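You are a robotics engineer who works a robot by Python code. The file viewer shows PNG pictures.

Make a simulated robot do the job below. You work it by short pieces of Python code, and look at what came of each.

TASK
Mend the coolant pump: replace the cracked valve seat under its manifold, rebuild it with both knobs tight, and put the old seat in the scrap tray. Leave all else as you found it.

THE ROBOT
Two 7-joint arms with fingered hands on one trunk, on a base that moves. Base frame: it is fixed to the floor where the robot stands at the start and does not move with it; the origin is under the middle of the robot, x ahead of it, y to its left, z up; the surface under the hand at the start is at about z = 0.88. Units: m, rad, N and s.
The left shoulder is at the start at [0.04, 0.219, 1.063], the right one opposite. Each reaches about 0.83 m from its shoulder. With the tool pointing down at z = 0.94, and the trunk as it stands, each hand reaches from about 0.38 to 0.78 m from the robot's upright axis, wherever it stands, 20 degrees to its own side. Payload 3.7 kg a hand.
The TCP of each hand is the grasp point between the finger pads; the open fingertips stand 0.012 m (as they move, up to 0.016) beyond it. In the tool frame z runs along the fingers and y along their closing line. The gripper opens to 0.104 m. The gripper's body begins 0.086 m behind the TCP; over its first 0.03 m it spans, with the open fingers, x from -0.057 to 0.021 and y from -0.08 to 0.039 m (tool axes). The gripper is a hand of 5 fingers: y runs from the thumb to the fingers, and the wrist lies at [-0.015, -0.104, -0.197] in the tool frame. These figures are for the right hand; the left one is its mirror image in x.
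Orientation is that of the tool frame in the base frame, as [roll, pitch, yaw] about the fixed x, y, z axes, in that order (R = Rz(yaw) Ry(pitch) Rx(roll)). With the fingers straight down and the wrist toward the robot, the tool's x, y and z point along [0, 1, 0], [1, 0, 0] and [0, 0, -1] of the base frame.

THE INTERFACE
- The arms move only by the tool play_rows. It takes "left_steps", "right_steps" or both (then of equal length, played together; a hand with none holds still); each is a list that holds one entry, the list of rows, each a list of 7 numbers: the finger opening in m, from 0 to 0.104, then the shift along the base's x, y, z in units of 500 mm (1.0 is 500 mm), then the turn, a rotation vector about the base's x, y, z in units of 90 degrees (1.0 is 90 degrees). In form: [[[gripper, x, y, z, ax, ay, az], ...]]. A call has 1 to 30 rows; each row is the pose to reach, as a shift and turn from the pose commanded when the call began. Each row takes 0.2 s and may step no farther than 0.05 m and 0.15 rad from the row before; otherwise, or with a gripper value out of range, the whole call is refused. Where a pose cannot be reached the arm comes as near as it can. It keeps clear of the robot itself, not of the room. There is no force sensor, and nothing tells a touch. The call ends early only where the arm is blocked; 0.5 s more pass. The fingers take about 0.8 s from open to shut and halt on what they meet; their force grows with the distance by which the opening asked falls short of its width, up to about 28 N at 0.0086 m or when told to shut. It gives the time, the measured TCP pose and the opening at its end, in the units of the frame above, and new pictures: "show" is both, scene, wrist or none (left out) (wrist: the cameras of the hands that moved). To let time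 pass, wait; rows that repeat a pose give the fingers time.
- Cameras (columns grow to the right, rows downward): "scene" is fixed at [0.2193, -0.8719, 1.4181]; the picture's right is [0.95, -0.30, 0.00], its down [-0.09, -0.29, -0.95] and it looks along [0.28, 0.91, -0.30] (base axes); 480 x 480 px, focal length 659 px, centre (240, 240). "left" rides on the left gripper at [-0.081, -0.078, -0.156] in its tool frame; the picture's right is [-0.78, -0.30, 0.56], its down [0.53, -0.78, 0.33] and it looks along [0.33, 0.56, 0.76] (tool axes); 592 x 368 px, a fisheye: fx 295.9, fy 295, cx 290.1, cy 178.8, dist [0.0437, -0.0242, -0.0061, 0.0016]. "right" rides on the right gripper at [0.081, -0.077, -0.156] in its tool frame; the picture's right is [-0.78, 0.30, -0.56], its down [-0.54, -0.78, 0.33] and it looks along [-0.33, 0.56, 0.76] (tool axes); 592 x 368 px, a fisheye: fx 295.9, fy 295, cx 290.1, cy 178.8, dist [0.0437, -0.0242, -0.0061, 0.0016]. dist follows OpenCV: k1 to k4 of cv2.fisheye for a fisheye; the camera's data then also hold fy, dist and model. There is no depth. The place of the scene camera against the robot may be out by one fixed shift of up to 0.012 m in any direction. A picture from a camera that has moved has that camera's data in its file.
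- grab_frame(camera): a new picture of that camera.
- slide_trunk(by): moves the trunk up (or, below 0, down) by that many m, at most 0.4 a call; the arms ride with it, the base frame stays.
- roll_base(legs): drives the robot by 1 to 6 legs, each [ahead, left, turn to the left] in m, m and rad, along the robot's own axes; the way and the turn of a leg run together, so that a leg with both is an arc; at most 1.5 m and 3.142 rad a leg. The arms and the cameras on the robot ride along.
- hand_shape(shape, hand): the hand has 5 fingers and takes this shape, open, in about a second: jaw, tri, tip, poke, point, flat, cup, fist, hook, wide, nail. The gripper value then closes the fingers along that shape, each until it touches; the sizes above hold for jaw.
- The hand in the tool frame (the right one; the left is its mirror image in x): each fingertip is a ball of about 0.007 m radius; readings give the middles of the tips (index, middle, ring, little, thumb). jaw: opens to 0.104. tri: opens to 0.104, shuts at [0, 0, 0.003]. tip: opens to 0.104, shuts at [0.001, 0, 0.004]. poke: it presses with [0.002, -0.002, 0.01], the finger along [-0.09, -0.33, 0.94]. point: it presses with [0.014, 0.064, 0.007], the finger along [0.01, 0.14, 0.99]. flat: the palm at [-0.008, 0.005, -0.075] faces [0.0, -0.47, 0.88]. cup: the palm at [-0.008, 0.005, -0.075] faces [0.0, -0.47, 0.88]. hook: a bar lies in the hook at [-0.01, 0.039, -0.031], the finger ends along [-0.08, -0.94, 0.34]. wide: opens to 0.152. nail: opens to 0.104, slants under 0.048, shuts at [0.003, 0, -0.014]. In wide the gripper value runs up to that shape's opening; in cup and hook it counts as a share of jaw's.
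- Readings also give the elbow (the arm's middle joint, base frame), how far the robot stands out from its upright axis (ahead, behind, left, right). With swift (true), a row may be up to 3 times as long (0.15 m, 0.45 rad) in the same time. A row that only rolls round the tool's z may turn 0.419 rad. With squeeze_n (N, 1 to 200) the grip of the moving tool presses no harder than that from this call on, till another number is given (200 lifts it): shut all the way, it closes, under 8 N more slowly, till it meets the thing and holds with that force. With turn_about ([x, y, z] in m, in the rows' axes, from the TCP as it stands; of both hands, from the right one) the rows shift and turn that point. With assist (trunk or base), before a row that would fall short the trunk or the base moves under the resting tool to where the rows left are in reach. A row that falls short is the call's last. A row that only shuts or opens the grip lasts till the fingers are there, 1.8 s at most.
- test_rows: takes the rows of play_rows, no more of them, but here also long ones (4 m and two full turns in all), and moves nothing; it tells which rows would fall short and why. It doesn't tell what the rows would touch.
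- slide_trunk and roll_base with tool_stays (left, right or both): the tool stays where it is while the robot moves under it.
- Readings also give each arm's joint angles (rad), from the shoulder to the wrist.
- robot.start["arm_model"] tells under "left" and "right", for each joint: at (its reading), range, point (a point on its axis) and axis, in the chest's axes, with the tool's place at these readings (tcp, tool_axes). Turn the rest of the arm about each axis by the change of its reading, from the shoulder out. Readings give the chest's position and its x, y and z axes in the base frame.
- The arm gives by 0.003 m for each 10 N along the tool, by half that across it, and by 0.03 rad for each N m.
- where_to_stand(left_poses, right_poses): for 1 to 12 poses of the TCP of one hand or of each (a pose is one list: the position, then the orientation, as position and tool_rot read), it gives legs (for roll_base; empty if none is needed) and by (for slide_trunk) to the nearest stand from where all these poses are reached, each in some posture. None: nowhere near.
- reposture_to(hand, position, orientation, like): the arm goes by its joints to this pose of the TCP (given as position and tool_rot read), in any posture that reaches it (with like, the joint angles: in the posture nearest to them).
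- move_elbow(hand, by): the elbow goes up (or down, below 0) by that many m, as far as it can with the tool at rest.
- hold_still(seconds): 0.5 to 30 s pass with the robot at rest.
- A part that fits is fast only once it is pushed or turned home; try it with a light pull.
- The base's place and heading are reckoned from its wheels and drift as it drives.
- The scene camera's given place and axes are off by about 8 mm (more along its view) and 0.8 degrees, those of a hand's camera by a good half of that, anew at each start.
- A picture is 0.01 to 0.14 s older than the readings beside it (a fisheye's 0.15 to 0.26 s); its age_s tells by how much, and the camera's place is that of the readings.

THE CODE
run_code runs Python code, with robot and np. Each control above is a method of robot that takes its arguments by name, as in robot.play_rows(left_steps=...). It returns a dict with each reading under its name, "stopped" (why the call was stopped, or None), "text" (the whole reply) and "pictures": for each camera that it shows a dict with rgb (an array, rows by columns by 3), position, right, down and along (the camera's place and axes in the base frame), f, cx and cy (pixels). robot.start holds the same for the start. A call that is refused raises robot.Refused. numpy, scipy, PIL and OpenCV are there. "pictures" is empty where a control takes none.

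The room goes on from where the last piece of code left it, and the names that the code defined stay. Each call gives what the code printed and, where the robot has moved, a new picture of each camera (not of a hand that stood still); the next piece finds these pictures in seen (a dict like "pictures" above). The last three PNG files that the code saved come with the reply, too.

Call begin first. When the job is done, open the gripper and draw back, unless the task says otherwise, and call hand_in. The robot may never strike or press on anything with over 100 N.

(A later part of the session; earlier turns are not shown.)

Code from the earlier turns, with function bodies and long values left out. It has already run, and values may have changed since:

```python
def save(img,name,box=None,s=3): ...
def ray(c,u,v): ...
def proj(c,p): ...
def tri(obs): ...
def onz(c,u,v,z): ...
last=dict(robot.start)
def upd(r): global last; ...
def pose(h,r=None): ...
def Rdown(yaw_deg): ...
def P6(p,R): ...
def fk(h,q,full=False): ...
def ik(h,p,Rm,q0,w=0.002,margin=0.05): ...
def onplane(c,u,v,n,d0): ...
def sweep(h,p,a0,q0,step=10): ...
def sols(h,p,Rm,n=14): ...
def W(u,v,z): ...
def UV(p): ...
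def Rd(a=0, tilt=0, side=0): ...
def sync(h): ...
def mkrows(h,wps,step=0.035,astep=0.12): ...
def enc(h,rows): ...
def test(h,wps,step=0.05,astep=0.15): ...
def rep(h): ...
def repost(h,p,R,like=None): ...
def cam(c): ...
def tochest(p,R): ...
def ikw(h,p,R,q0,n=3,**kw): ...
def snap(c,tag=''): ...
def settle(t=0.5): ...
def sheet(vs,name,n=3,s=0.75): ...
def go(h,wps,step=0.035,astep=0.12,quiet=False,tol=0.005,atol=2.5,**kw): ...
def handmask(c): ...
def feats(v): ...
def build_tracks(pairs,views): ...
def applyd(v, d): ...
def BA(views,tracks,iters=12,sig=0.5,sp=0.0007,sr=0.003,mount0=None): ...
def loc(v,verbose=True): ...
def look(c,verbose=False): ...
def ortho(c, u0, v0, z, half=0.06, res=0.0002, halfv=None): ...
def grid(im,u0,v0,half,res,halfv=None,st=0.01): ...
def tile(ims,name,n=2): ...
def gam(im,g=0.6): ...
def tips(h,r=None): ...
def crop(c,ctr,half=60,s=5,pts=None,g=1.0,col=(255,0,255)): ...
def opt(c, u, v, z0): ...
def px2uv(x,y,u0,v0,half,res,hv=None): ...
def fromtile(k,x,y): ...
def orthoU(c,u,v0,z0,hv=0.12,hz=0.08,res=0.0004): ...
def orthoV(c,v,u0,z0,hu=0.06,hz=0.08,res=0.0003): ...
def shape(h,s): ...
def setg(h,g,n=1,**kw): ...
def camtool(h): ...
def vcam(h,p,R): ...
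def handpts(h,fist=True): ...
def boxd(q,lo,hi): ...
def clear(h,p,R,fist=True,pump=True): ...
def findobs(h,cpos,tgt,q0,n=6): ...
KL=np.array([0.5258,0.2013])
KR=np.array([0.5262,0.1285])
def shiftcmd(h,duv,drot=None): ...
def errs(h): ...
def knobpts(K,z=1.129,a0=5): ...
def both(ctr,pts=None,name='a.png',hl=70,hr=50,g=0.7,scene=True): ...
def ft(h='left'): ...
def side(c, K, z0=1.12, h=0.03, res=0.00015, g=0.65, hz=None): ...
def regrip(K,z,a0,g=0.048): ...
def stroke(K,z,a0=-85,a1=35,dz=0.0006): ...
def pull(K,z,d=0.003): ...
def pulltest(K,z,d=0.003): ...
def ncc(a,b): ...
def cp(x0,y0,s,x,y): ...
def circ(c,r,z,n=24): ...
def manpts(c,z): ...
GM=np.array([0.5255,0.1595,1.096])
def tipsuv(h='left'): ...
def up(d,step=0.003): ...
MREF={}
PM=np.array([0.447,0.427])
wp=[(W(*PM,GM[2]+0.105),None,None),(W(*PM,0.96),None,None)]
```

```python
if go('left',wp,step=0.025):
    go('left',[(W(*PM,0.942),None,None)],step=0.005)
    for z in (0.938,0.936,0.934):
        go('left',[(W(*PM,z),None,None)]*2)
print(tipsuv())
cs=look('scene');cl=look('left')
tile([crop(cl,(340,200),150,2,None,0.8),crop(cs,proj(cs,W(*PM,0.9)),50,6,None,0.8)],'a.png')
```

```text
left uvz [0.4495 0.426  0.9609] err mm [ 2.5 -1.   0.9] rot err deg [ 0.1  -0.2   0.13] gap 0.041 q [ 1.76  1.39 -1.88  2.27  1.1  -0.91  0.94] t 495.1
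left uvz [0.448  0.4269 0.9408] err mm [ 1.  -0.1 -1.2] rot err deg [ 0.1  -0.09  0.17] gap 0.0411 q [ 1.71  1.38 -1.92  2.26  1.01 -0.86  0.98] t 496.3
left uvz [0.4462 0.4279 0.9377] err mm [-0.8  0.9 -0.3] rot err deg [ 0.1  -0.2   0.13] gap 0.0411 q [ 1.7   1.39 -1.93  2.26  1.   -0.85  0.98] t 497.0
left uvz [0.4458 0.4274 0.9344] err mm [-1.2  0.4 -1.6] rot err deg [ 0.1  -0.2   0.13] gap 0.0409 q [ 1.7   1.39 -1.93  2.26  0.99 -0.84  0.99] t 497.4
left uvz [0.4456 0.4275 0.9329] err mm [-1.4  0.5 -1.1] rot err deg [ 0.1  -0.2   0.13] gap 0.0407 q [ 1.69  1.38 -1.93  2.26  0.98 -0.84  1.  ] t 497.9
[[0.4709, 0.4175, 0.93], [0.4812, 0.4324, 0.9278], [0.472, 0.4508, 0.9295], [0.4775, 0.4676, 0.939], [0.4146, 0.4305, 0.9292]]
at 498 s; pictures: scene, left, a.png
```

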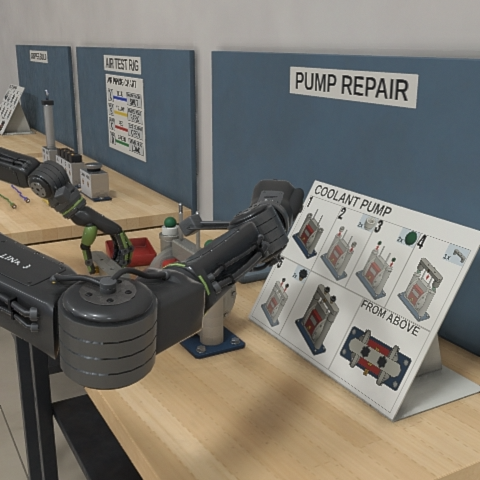

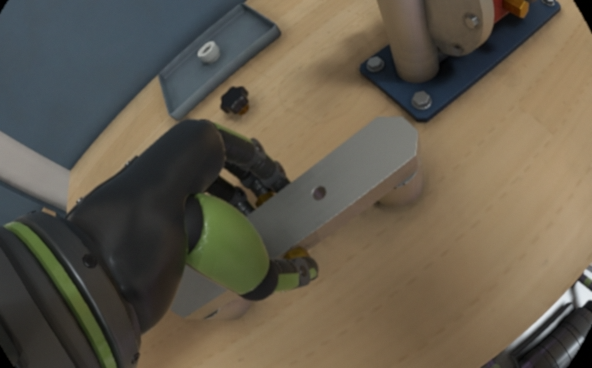

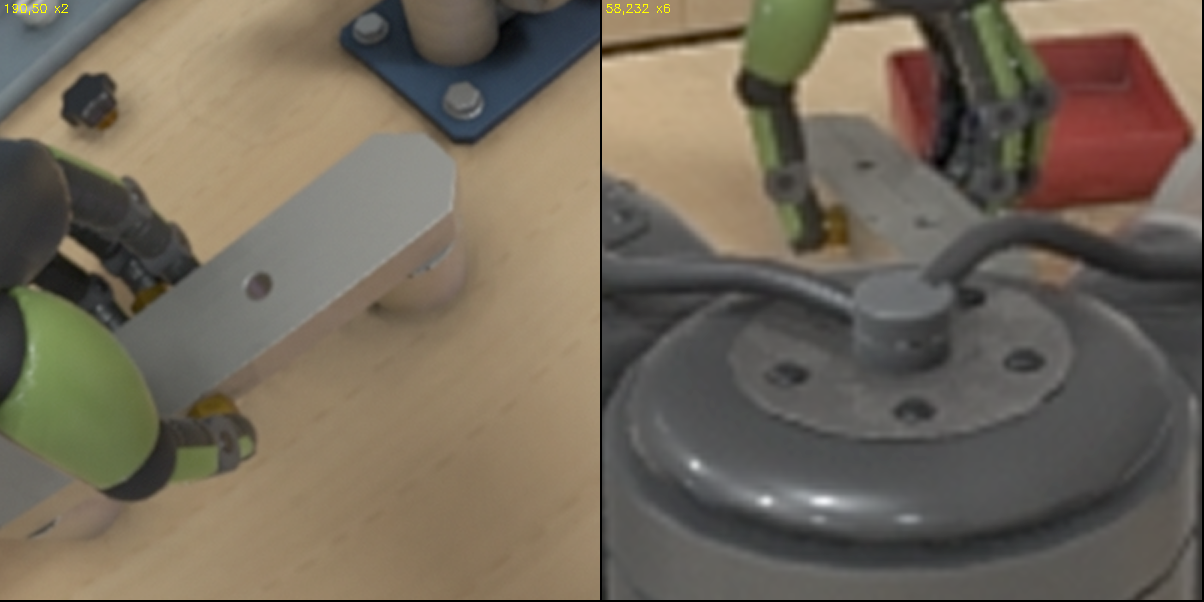

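```python
for z in (0.9325,0.931,0.9295):
    go('left',[(W(*PM,z),None,None)]*2)
    if errs('left')[2]>0.9: break
MP=look('left',True)
```

```text
left uvz [0.4475 0.4261 0.9312] err mm [ 0.5 -0.9 -1.3] rot err deg [ 0.1  -0.2   0.13] gap 0.0407 q [ 1.69  1.38 -1.93  2.26  0.97 -0.84  1.  ] t 498.4
left uvz [0.4473 0.426  0.931 ] err mm [ 0.3 -1.   0. ] rot err deg [ 0.22 -0.2   0.25] gap 0.0407 q [ 1.69  1.38 -1.93  2.26  0.97 -0.84  1.  ] t 498.9
left uvz [0.4471 0.4264 0.9308] err mm [ 0.1 -0.6  1.3] rot err deg [ 0.22 -0.2   0.25] gap 0.0407 q [ 1.69  1.38 -1.93  2.26  0.97 -0.83  1.  ] t 499.4
loc left 8 med 1.17 [ 0.1 -0.3 -1.  -3.1  0.2 -1.6]
at 499 s; pictures: scene
```

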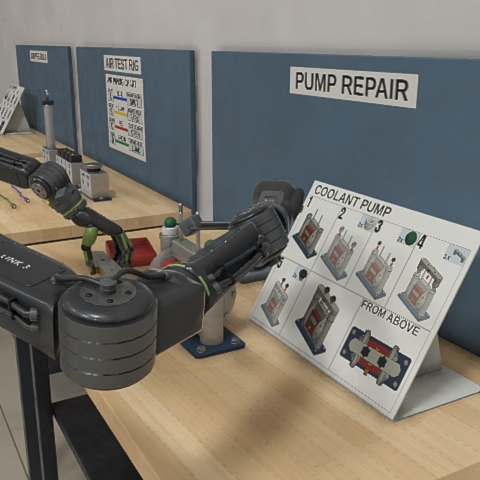

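```python
ZPM=0.931
go('left',[(W(*PM,ZPM),None,None)],quiet=True)
for g in (0.04,0.05,0.06,0.08): setg('left',g,1)
MP2=look('left')
go('left',[(W(*PM,0.98),None,None)],step=0.012);settle();MP3=look('left')
go('left',[(W(0.47,0.43,1.16),Rd(0),None)])
shape('left','tri');setg('left',0.05,2)
SV=[]
for (u,v,z,a,t) in [(0.50,0.33,1.12,0,10),(0.53,0.30,1.14,30,0),(0.52,0.17,1.16,0,0),(0.53,0.14,1.16,30,0)]:
    if not go('left',[(W(u,v,z),Rd(a,t),None)]): break
    settle();SV.append(look('left',True))
cr=look('right',True)
SL=np.array([0.526,0.251]);SR=np.array([0.526,0.079])
tile([crop(SV[0],proj(SV[0],W(*SL,1.06)),40,6,None,0.8),crop(SV[1],proj(SV[1],W(*SL,1.06)),40,6,None,0.8),crop(cr,proj(cr,W(*SL,1.06)),24,10,None,0.8),crop(SV[2],proj(SV[2],W(*SR,1.06)),40,6,None,0.8),crop(SV[3],proj(SV[3],W(*SR,1.06)),40,6,None,0.8),crop(cr,proj(cr,W(*SR,1.06)),48,5,None,0.8)],'a.png',3)
```

```text
left uvz [0.4451 0.4279 0.9797] err mm [-1.9  0.9 -0.3] rot err deg [ 0.1  -0.2   0.25] gap 0.0805 q [ 1.78  1.41 -1.84  2.29  1.15 -0.95  0.92] t 504.4
left uvz [0.4692 0.4301 1.1556] err mm [-0.8  0.1 -4.4] rot err deg [-0.12  0.01 -0.19] gap 0.0806 q [ 2.16  1.16 -1.65  2.09  1.49 -1.47  0.94] t 506.5
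left uvz [0.5013 0.3308 1.1167] err mm [ 1.3  0.8 -3.3] rot err deg [ 0.03 -0.17 -0.02] gap 0.0496 q [ 2.04  0.9  -1.7   2.21  1.14 -1.39  1.36] t 511.1
loc left 99 med 0.4 [-0.6 -0.7 -1.   1.  -1.2  0.2]
left uvz [0.5304 0.2989 1.1374] err mm [ 0.4 -1.1 -2.6] rot err deg [ 0.08  0.26 -0.28] gap 0.0496 q [ 2.07  0.55 -1.69  1.81  1.38 -1.72  1.71] t 513.2
loc left 68 med 0.31 [-0.1 -0.6 -0.3 -2.4 -0.3 -0.4]
left uvz [0.5219 0.1703 1.1603] err mm [1.9 0.3 0.3] rot err deg [ 0.44  0.12 -0.13] gap 0.0496 q [ 2.04  0.33 -1.58  1.7   1.4  -1.54  1.38] t 515.3
loc left 177 med 0.31 [-0.1  0.8 -1.2 -0.7 -1.9 -0.1]
left uvz [0.5282 0.138  1.1588] err mm [-1.8 -2.  -1.2] rot err deg [ 0.26 -0.04  0.18] gap 0.0496 q [ 2.08  0.06 -1.64  1.44  1.44 -1.79  1.82] t 517.4
loc left 123 med 0.54 [-2.  -0.7  0.6  0.1 -0.8  0.7]
loc right 103 med 0.44 [-0.2 -0.4  1.1  2.5  2.2  1.7]
at 518 s; pictures: scene, left, a.png
```

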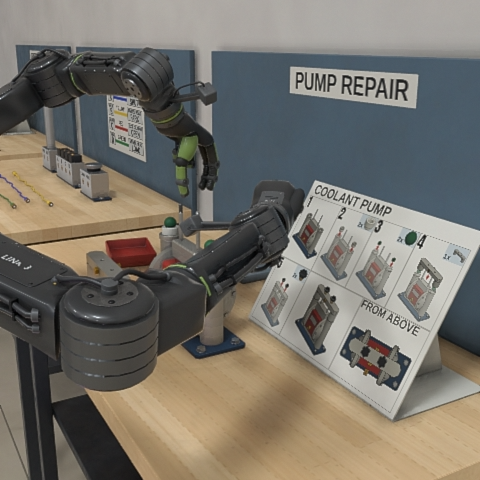

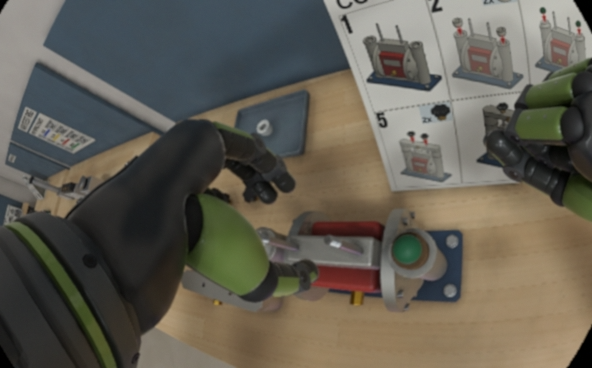

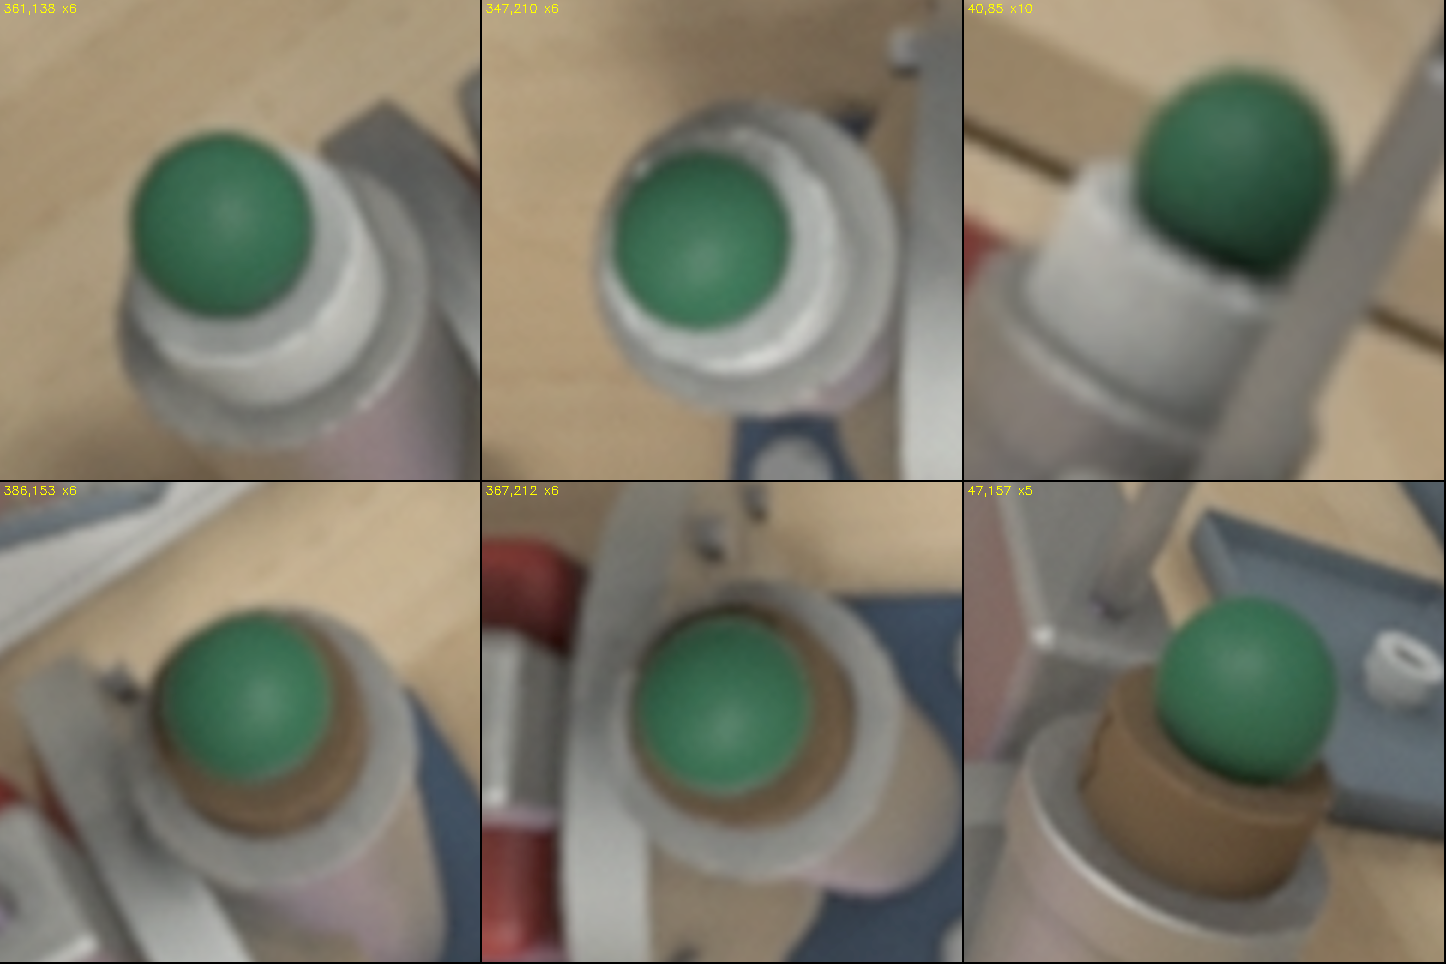

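```python
p,e=tri([(SV[0],*cp(361,138,6,222,225)),(SV[1],*cp(347,210,6,220,240)),(cr,*cp(40,85,10,272,172))]);BL=UV(p);print(BL,e)
p,e=tri([(SV[2],*cp(386,153,6,247,215)),(SV[3],*cp(367,212,6,240,223)),(cr,*cp(47,157,5,282,208))]);BR=UV(p);print(BR,e)
tile([side(cr,BR[:2],1.06,0.03,0.00012),side(SV[2],BR[:2],1.06,0.03,0.00012),grid(ortho(SV[3],*BR[:2],1.06,0.03,0.00012),*BR[:2],0.03,0.00012),side(cr,BL[:2],1.06,0.03,0.00012),side(cr,KR,1.10,0.03,0.00012),side(cr,KL,1.10,0.03,0.00012)],'a.png',3)
```

```text
[0.5249 0.2518 1.0681] [0.0004, 0.0002, 0.0003]
[0.5275 0.0769 1.0675] [0.0005, 0.0006, 0.0003]
at 518 s; pictures: a.png
```

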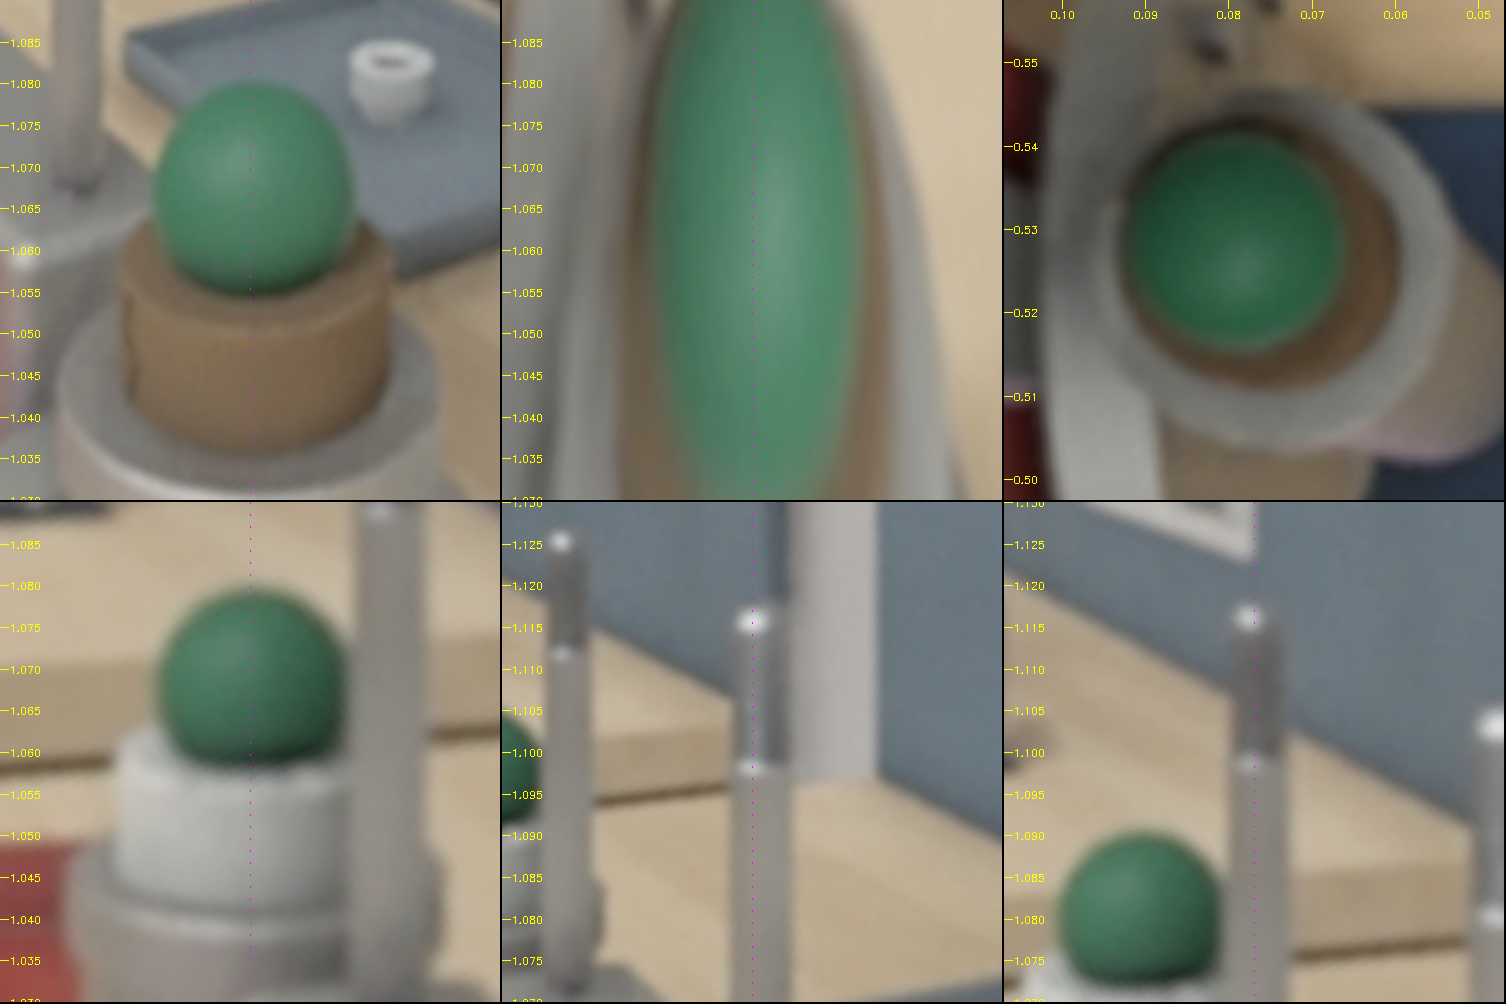

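```python
go('left',[(W(0.55,0.25,1.2),Rd(10),None),(W(0.55,0.42,1.18),Rd(0),None)])
wp=[(W(0.58,-0.03,1.16),Rd(35,30,0),None),(W(0.54,0.0,1.16),Rd(10),None)]
print(test('right',wp))
go('right',wp)
shape('right','tri');setg('right',0.042,2)
E=[]
for z in (1.16,1.14,1.12,1.105):
    go('right',[(W(BR[0],BR[1],z),Rd(10),None)],step=0.02);E.append(errs('right'))
print(np.mean(E,0));settle()
def sph(c,ctr,r,n=24):
    d=ctr-c['position'];d/=np.linalg.norm(d);a=np.cross(d,[0,0,1.]);a/=np.linalg.norm(a);b=np.cross(d,a)
    return np.array([ctr+r*(a*np.cos(t)+b*np.sin(t)) for t in np.arange(n)*2*np.pi/n])
cr=look('right',True);cl=look('left',True);cs=look('scene')
tile([crop(c,proj(c,W(*BR)+[0,0,0.015]),h,s,np.vstack([sph(c,W(*BR),0.012),tips('right')[[0,1,4]]]),0.7) for c,h,s in((cr,70,4),(cl,40,7),(cs,35,8))],'a.png',3)
```

```text
left uvz [0.5505 0.4219 1.177 ] err mm [ 0.5  1.9 -3. ] rot err deg [ 0.15 -0.18  0.16] gap 0.0496 q [ 2.04  0.96 -1.57  1.76  1.44 -1.45  0.82] t 520.2
every row is in reach
right fingertips at the last pose, as now bent (base frame): [[0.523, 0.108, 1.217], [0.527, 0.093, 1.217], [0.53, 0.078, 1.223], [0.534, 0.067, 1.227], [0.539, 0.13, 1.179]]
right uvz [ 0.5409 -0.0001  1.1591] err mm [ 0.9 -0.1 -0.9] rot err deg [-0.07  0.19 -0.39] gap 0.0003 q [ 2.25  0.79 -1.9   1.82  1.58 -1.19  0.88] t 522.6
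right uvz [0.5266 0.0771 1.1583] err mm [-0.9  0.2 -1.7] rot err deg [-0.14  0.04 -0.22] gap 0.0417 q [ 2.26  0.6  -1.87  1.83  1.57 -1.2   1.08] t 526.7
right uvz [0.5276 0.0768 1.1408] err mm [ 0.1 -0.1  0.8] rot err deg [-0.03  0.09 -0.22] gap 0.0417 q [ 2.24  0.6  -1.9   1.87  1.53 -1.16  1.12] t 527.2
right uvz [0.5258 0.0765 1.1183] err mm [-1.7 -0.4 -1.7] rot err deg [-0.03  0.09 -0.22] gap 0.0417 q [ 2.2   0.61 -1.92  1.9   1.48 -1.14  1.16] t 528.0
right uvz [0.5286 0.0758 1.1045] err mm [ 1.1 -1.2 -0.5] rot err deg [-0.03  0.09 -0.22] gap 0.0417 q [ 2.18  0.61 -1.93  1.92  1.44 -1.12  1.19] t 528.7
[-0.33   -0.3782 -0.775  -0.0596  0.0748 -0.2181]
loc right 153 med 0.36 [ 0.1  0.1 -0.8  2.2  1.2 -0.7]
loc left 82 med 0.35 [-0.2  0.8 -0.6  0.9 -1.5 -0.3]
at 529 s; pictures: scene, right, left, a.png
```

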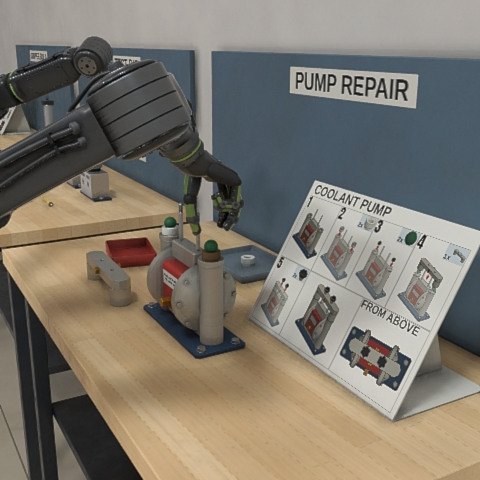

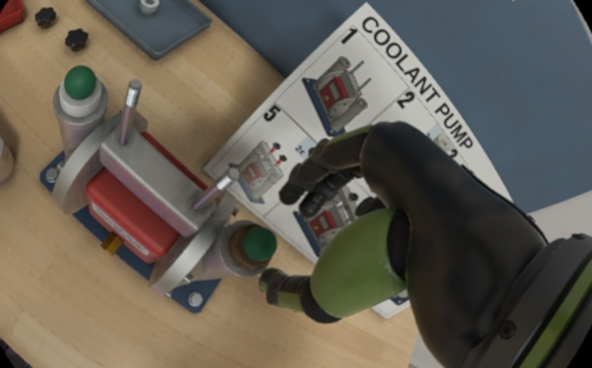

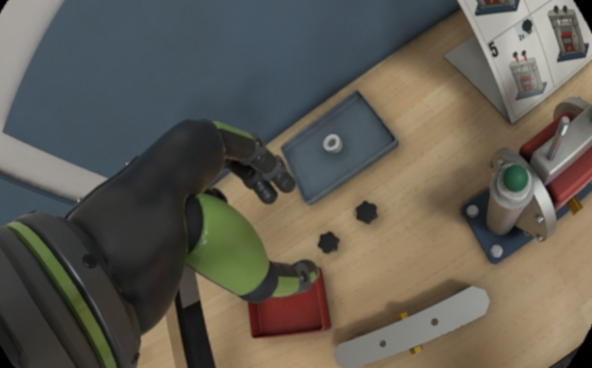

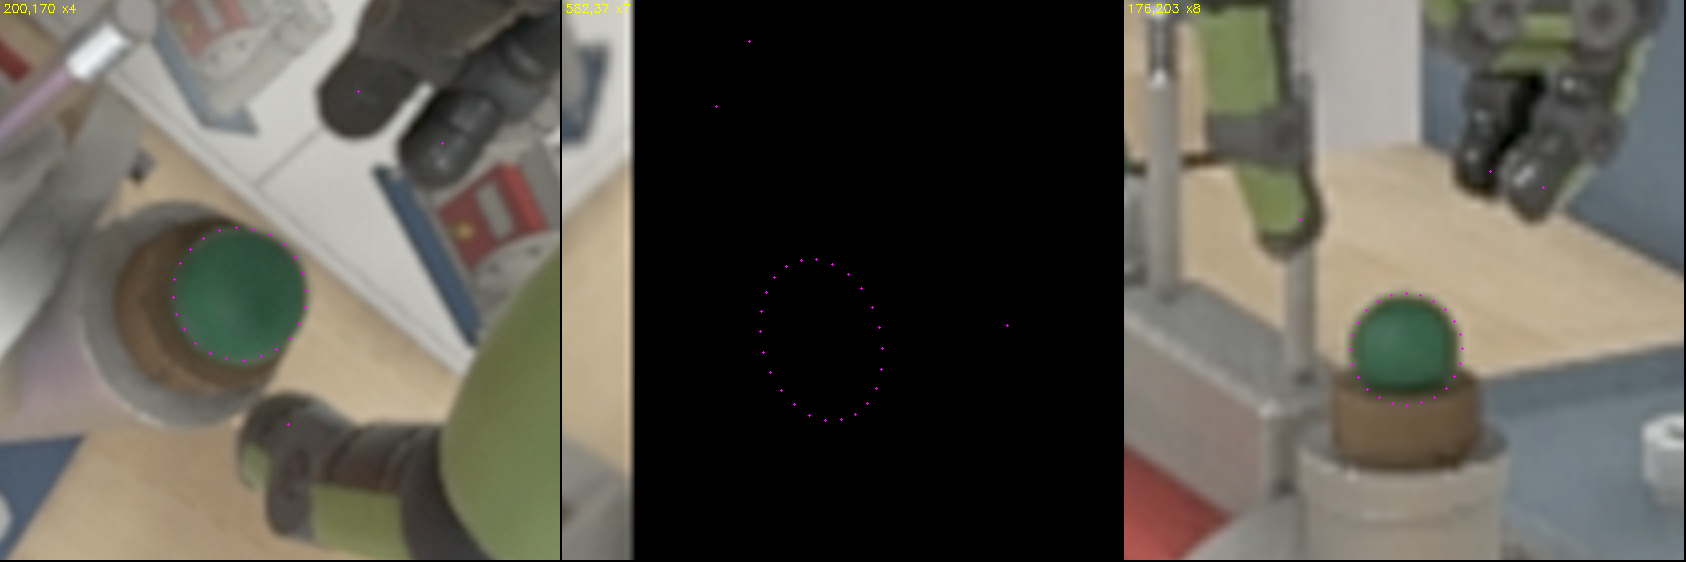

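```python
GB=np.array([BR[0]+0.0004,BR[1]+0.0003,1.0725])
go('right',[(W(*GB),None,0.036)],step=0.008);settle()
def ballview(name):
    cr=look('right');cs=look('scene')
    tile([crop(c,proj(c,W(*BR)+[0,0,0.005]),h,s,np.vstack([sph(c,W(*BR),0.012)]),0.7) for c,h,s in((cr,56,5),(cs,28,10))],name,2)
ballview('a.png')
print(setg('right',0.0,4,squeeze_n=7),ft('right'));rep('right')
ballview('b.png')
```

```text
right uvz [0.5294 0.0785 1.0728] err mm [1.6 1.2 0.3] rot err deg [-0.07  0.19 -0.22] gap 0.0354 q [ 2.14  0.6  -1.98  1.94  1.36 -1.08  1.25] t 530.4
0.0176 [[7.3, 15.1, 4.0], [-8.1, 13.9, 3.8], [-0.4, -18.7, 3.1]]
right uvz [0.5292 0.0787 1.0733] err mm [1.3 1.5 0.8] rot err deg [-0.03  0.09 -0.22] gap 0.0176 q [ 2.14  0.6  -1.98  1.94  1.36 -1.08  1.25] t 532.8
at 533 s; pictures: scene, right, a.png, b.png
```

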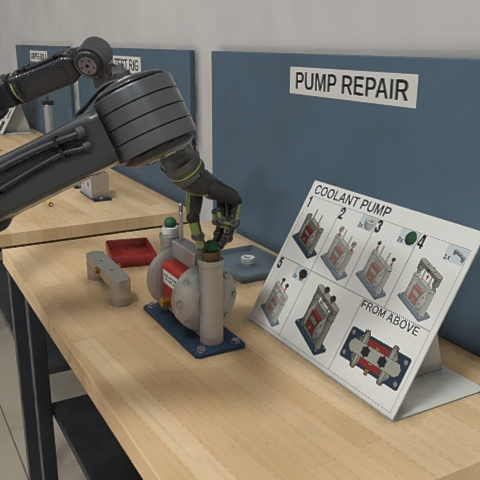

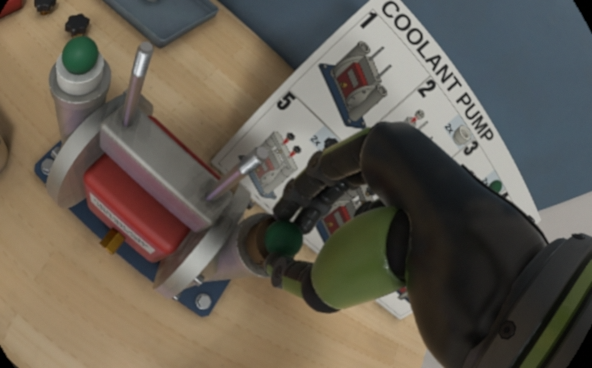

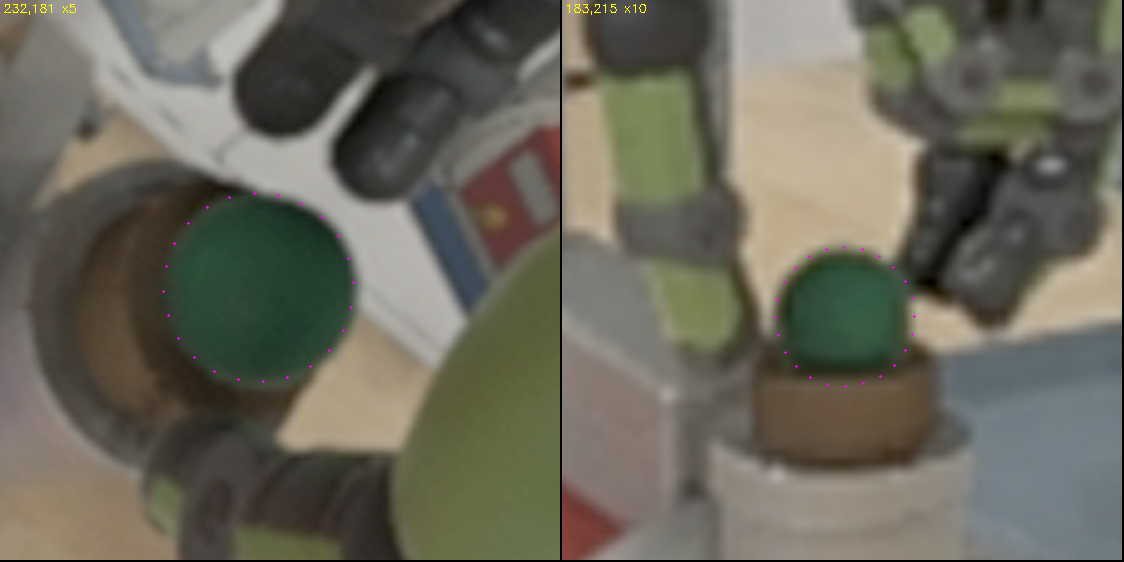

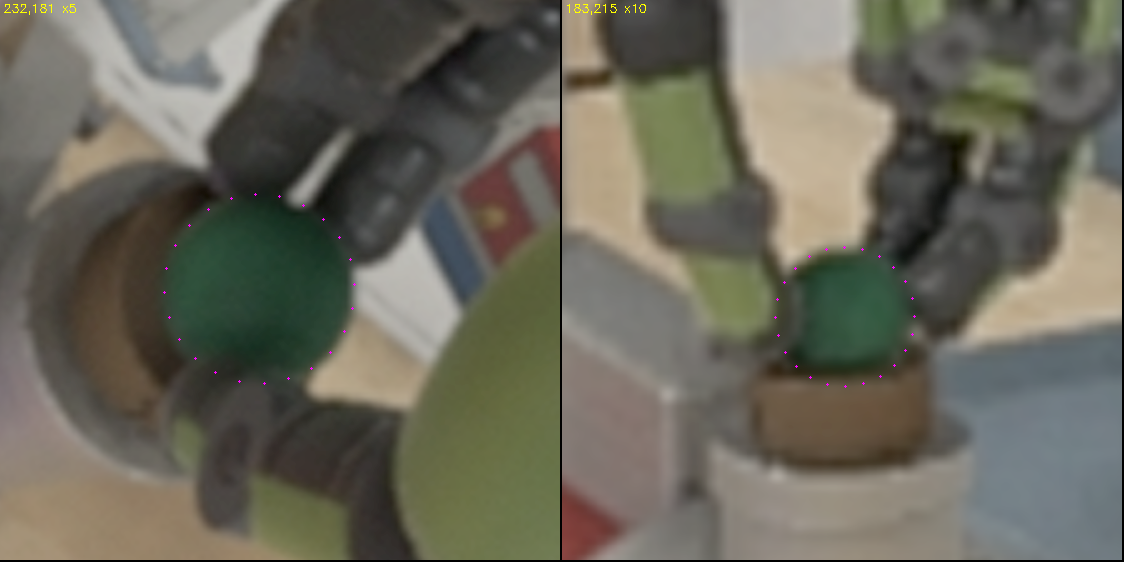

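```python
B0=look('right')
go('right',[(W(GB[0],GB[1],GB[2]+0.006),None,None)],step=0.002);settle();B1=look('right');print(ft('right'))
go('right',[(W(GB[0],GB[1],GB[2]+0.03),None,None)],step=0.005);settle(2);B2=look('right');print(ft('right'))
cs=look('scene')
tile([crop(c,(280,238),50,5,None,0.7) for c in (B0,B1,B2)]+[crop(cs,proj(cs,W(*BR)+[0,0,0.015]),31,8,None,0.7)],'a.png',2)
```

```text
right uvz [0.5277 0.0787 1.0784] err mm [-0.1  1.5 -0.1] rot err deg [-0.03  0.09 -0.22] gap 0.0181 q [ 2.15  0.6  -1.97  1.94  1.38 -1.09  1.24] t 533.9
[[7.3, 15.1, 4.0], [-8.1, 13.9, 3.8], [-0.4, -18.7, 3.1]]
right uvz [0.5273 0.0778 1.1029] err mm [-0.5  0.5  0.4] rot err deg [-0.03  0.09 -0.22] gap 0.0181 q [ 2.18  0.61 -1.93  1.92  1.44 -1.12  1.19] t 535.8
[[7.3, 15.1, 4.0], [-8.1, 13.9, 3.8], [-0.4, -18.7, 3.1]]
at 538 s; pictures: scene, right, a.png
```

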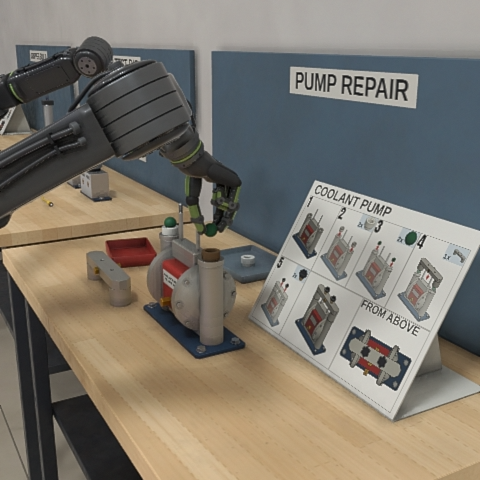

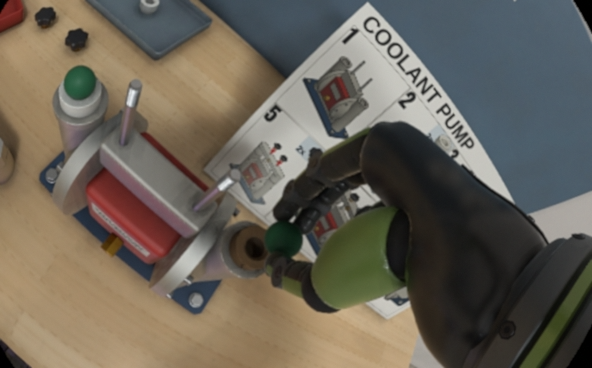

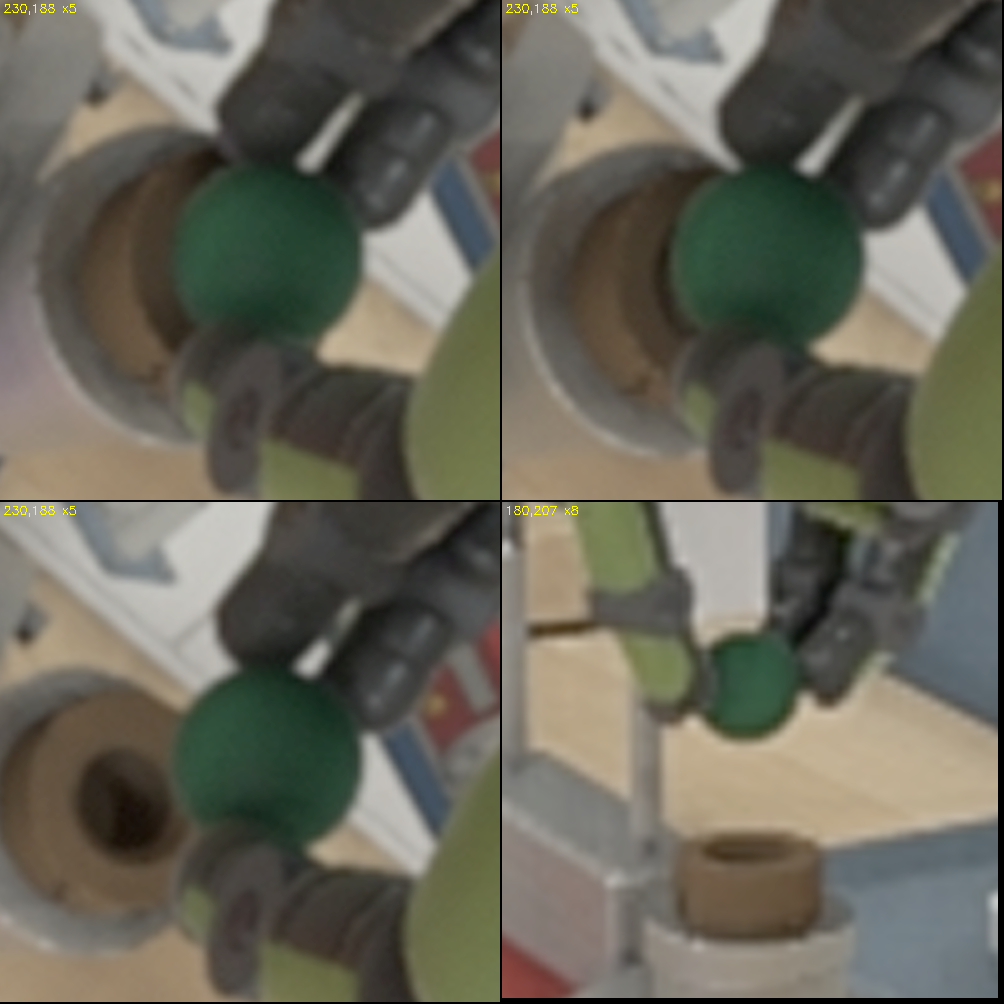

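```python
for a in (-15,0,15):
    for t in (0,5,10):
        q,e=ikw('left',W(0.793,0.42,0.902),Rd(a,t),last['left_joint angles']);print(a,t,q.round(2),round(e,4))
print(test('left',[(W(0.793,0.42,0.95),Rd(0),None),(W(0.793,0.42,0.902),None,None)]))
q,e=ikw('left',W(BR[0],BR[1],1.055),Rd(-45),last['left_joint angles']);print(q.round(2),e)
tg=np.array([W(0.5275,0.077,1.04),W(0.5275,0.077,1.10),W(0.526,0.128,1.12)])
for cp_ in [(0.45,-0.13,1.13),(0.50,-0.13,1.13),(0.42,-0.10,1.13)]:
    print(cp_);res=findobs('right',W(*cp_),tg,last['right_joint angles'],4)
```

```text
-15 0 [ 1.41  0.18 -1.39  0.13  1.65 -0.78 -0.42] 0.0152
-15 5 [ 1.4   0.19 -1.33  0.13  1.67 -0.73 -0.48] 0.0052
-15 10 [ 1.35  0.33 -1.37  0.4   1.62 -0.63 -0.33] 0.0
0 0 [ 1.42  0.15 -1.5   0.13  1.51 -0.76 -0.01] 0.008
0 5 [ 1.41  0.26 -1.57  0.37  1.43 -0.69  0.17] 0.0
0 10 [ 1.42  0.38 -1.66  0.62  1.29 -0.58  0.44] 0.0
15 0 [ 1.43  0.1  -1.63  0.13  1.38 -0.79  0.41] 0.0066
15 5 [ 1.44  0.23 -1.71  0.41  1.24 -0.75  0.67] 0.0
15 10 [ 1.45  0.32 -1.77  0.63  1.04 -0.71  0.93] 0.0
left hand would fall short: row 7, 8 (row 7: the arm is stretched; short by 0.01 m and 0.0 rad; no clear posture reaches the last pose from here; it does with the base 0.1 m ahead and 0.0 to the left; it does with the tool turned by [0.105, -0.506, 0.0] rad about the base axes; with assist the robot looks for a place from which the rows are in reach)
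left fingertips at the last pose, as now bent (base frame): [[0.729, 0.564, 0.897], [0.725, 0.581, 0.897], [0.684, 0.589, 0.956], [0.68, 0.6, 0.963], [0.663, 0.559, 0.898]]
[ 1.74  0.25 -1.57  1.6   1.36 -1.07  0.66] 8.677570815093516e-09
(0.45, -0.13, 1.13)
(70, 40, 0) 0.036 [ 0.5734 -0.0135  1.0595] [[187.0, 160.0], [230.0, 98.0], [230.0, 61.0]] [ 2.03  0.92 -2.42  1.5   0.43  0.81  1.19]
(80, 30, -10) 0.036 [ 0.5722 -0.0201  1.0477] [[219.0, 125.0], [273.0, 72.0], [281.0, 36.0]] [ 1.19  0.99 -1.06  1.51  2.29 -0.96 -1.21]
(50, 50, 0) 0.07 [ 0.6122 -0.0551  1.0869] [[73.0, 155.0], [112.0, 84.0], [111.0, 45.0]] [ 1.95  1.1  -2.26  1.62  0.71  0.53  0.93]
(60, 50, 0) 0.061 [ 0.5967 -0.028   1.0869] [[116.0, 180.0], [156.0, 112.0], [155.0, 75.0]] [ 1.96  1.02 -2.31  1.55  0.63  0.7   1.02]
(0.5, -0.13, 1.13)
(70, 50, 0) 0.04 [ 0.6268 -0.0041  1.0869] [[100.0, 178.0], [142.0, 106.0], [152.0, 73.0]] [ 1.87  0.8  -2.3   1.23  0.6   0.98  1.13]
(70, 40, 10) 0.04 [0.6    0.0025 1.0511] [[168.0, 162.0], [202.0, 89.0], [208.0, 56.0]] [ 1.9   0.71 -2.42  1.18  0.5   1.08  1.31]
(70, 60, 0) 0.047 [0.6285 0.0006 1.1156] [[72.0, 224.0], [112.0, 150.0], [122.0, 117.0]] [ 1.78  0.83 -2.16  1.22  0.68  1.03  1.07]
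(80, 60, 0) 0.038 [0.6039 0.0209 1.1156] [[116.0, 249.0], [157.0, 179.0], [166.0, 147.0]] [ 1.77  0.77 -2.18  1.16  0.63  1.19  1.12]
(0.42, -0.1, 1.13)
(40, 50, 0) 0.083 [ 0.5927 -0.0544  1.0869] [[73.0, 164.0], [114.0, 88.0], [104.0, 42.0]] [ 1.75  1.26 -1.95  1.86  1.    0.2   0.55]
(50, 50, 0) 0.052 [ 0.5822 -0.0251  1.0869] [[116.0, 188.0], [158.0, 117.0], [148.0, 71.0]] [ 1.92  1.16 -2.19  1.8   0.78  0.39  0.81]
(40, 60, 0) 0.086 [ 0.5966 -0.0511  1.1156] [[44.0, 209.0], [84.0, 133.0], [74.0, 85.0]] [ 1.65  1.26 -1.87  1.86  1.23  0.36  0.29]
(50, 60, 0) 0.056 [ 0.5854 -0.0212  1.1156] [[88.0, 234.0], [128.0, 161.0], [118.0, 115.0]] [ 1.75  1.19 -1.99  1.79  0.92  0.48  0.63]
at 538 s; pictures: scene
```

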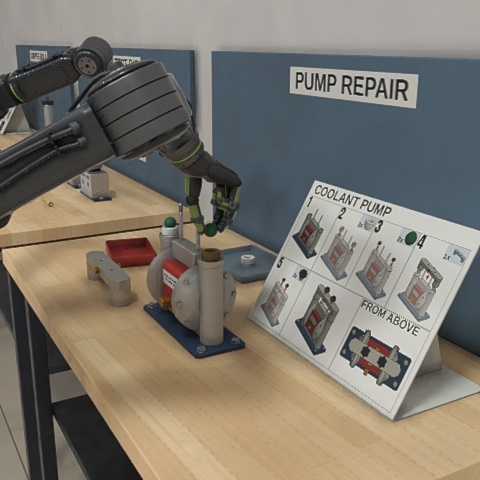

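```python
OBS2=(W(0.605,-0.075,1.09),Rd(52,48,0))
print(proj(vcam('right',*OBS2),tg),clear('right',*OBS2,False))
go('right',[(W(0.54,0.02,1.14),None,None),(W(0.58,-0.06,1.13),Rd(30,25,0),None),(OBS2[0],OBS2[1],None)],step=0.025,astep=0.08)
settle();cr=look('right',True);print(ft('right'))
RS=Rd(-45,5)
go('left',[(W(0.53,0.25,1.2),Rd(-30),None),(W(BR[0],BR[1],1.19),RS,None),(W(BR[0],BR[1],1.13),None,0.046)])
settle();cl=look('left',True);cr=look('right',True)
tile([grid(ortho(cl,*BR[:2],1.059,0.03,0.00012),*BR[:2],0.03,0.00012),side(cr,BR[:2],1.06,0.03,0.00012),crop(cr,(280,238),50,5,None,0.7)],'a.png',3)
```

```text
[[ 82.4152 146.9272]
 [117.6507  83.0373]
 [117.8934  47.5255]] 0.05854143205430274
right uvz [ 0.6057 -0.075   1.0897] err mm [ 0.7  0.  -0.3] rot err deg [-0.06  0.03 -0.11] gap 0.0174 q [ 1.16  1.18 -1.15  1.57  2.76 -0.56 -1.35] t 542.3
loc right 148 med 0.61 [-0.2 -1.3  0.1  0.9 -0.7  2.4]
[[9.2, 15.6, 3.9], [-9.0, 14.6, 3.7], [0.3, -18.0, 2.5]]
left uvz [0.5281 0.0743 1.131 ] err mm [ 0.6 -2.6  1. ] rot err deg [0.1  0.05 0.06] gap 0.0459 q [ 1.88  0.27 -1.53  1.6   1.45 -1.08  0.65] t 546.3
loc left 170 med 0.28 [ 0.4 -0.2  1.2  1.3  1.6  0.2]
loc right 147 med 0.57 [-2.1 -1.9 -0.1 -0.5  0.5  0.3]
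at 547 s; pictures: scene, right, left, a.png
```

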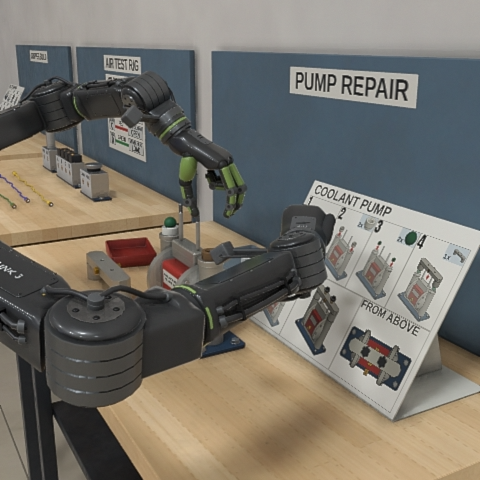

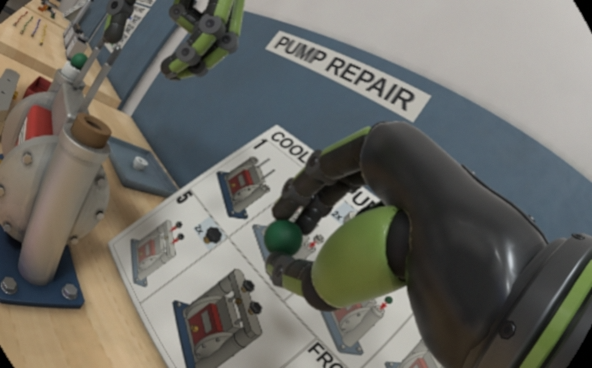

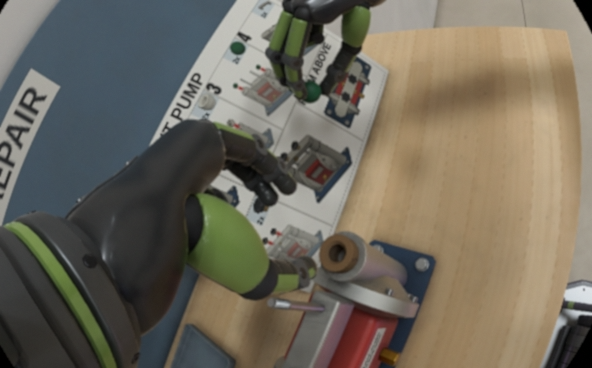

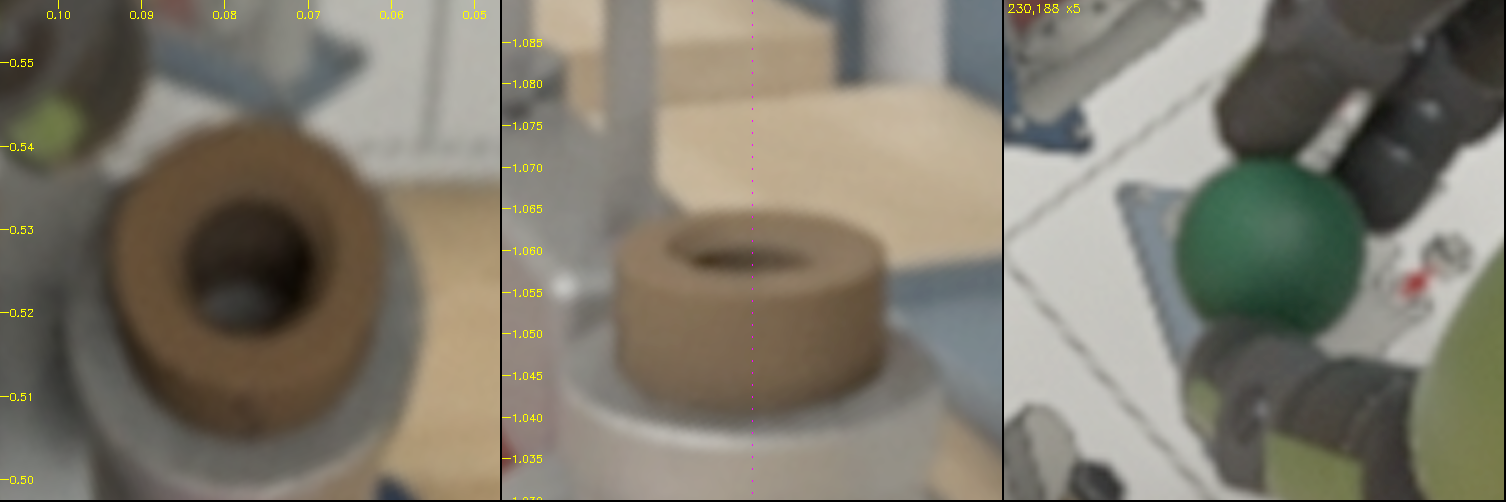

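```python
ST=np.array([0.527,0.077]);RS=Rd(-45,0);ims=[]
for z in (1.10,1.08,1.0595):
    if not go('left',[(W(*ST,z),RS,None)],step=0.007): break
    settle();cl=look('left');cr=look('right')
    ims+=[crop(cl,(280,260),90,3,None,0.7),crop(cr,(110,90),90,3,None,0.7)]
tile(ims[0::2]+ims[1::2],'a.png',3);print(ft())
```

```text
left uvz [0.5262 0.0768 1.0996] err mm [-0.8 -0.2 -0.4] rot err deg [-0.   -0.11  0.01] gap 0.0459 q [ 1.84  0.25 -1.55  1.57  1.47 -1.11  0.63] t 548.1
left uvz [0.5266 0.0767 1.0785] err mm [-0.4 -0.3 -1.5] rot err deg [-0.04 -0.16  0.01] gap 0.0459 q [ 1.82  0.25 -1.59  1.59  1.43 -1.07  0.66] t 550.4
left uvz [0.5271 0.0753 1.0569] err mm [ 0.1 -1.7 -2.6] rot err deg [-0.04 -0.16  0.01] gap 0.0459 q [ 1.78  0.25 -1.61  1.61  1.38 -1.04  0.68] t 551.8
[[-8.5, 30.2, 4.3], [9.0, 29.3, 3.3], [-0.5, -31.3, 2.6]]
at 552 s; pictures: scene, left, a.png
```

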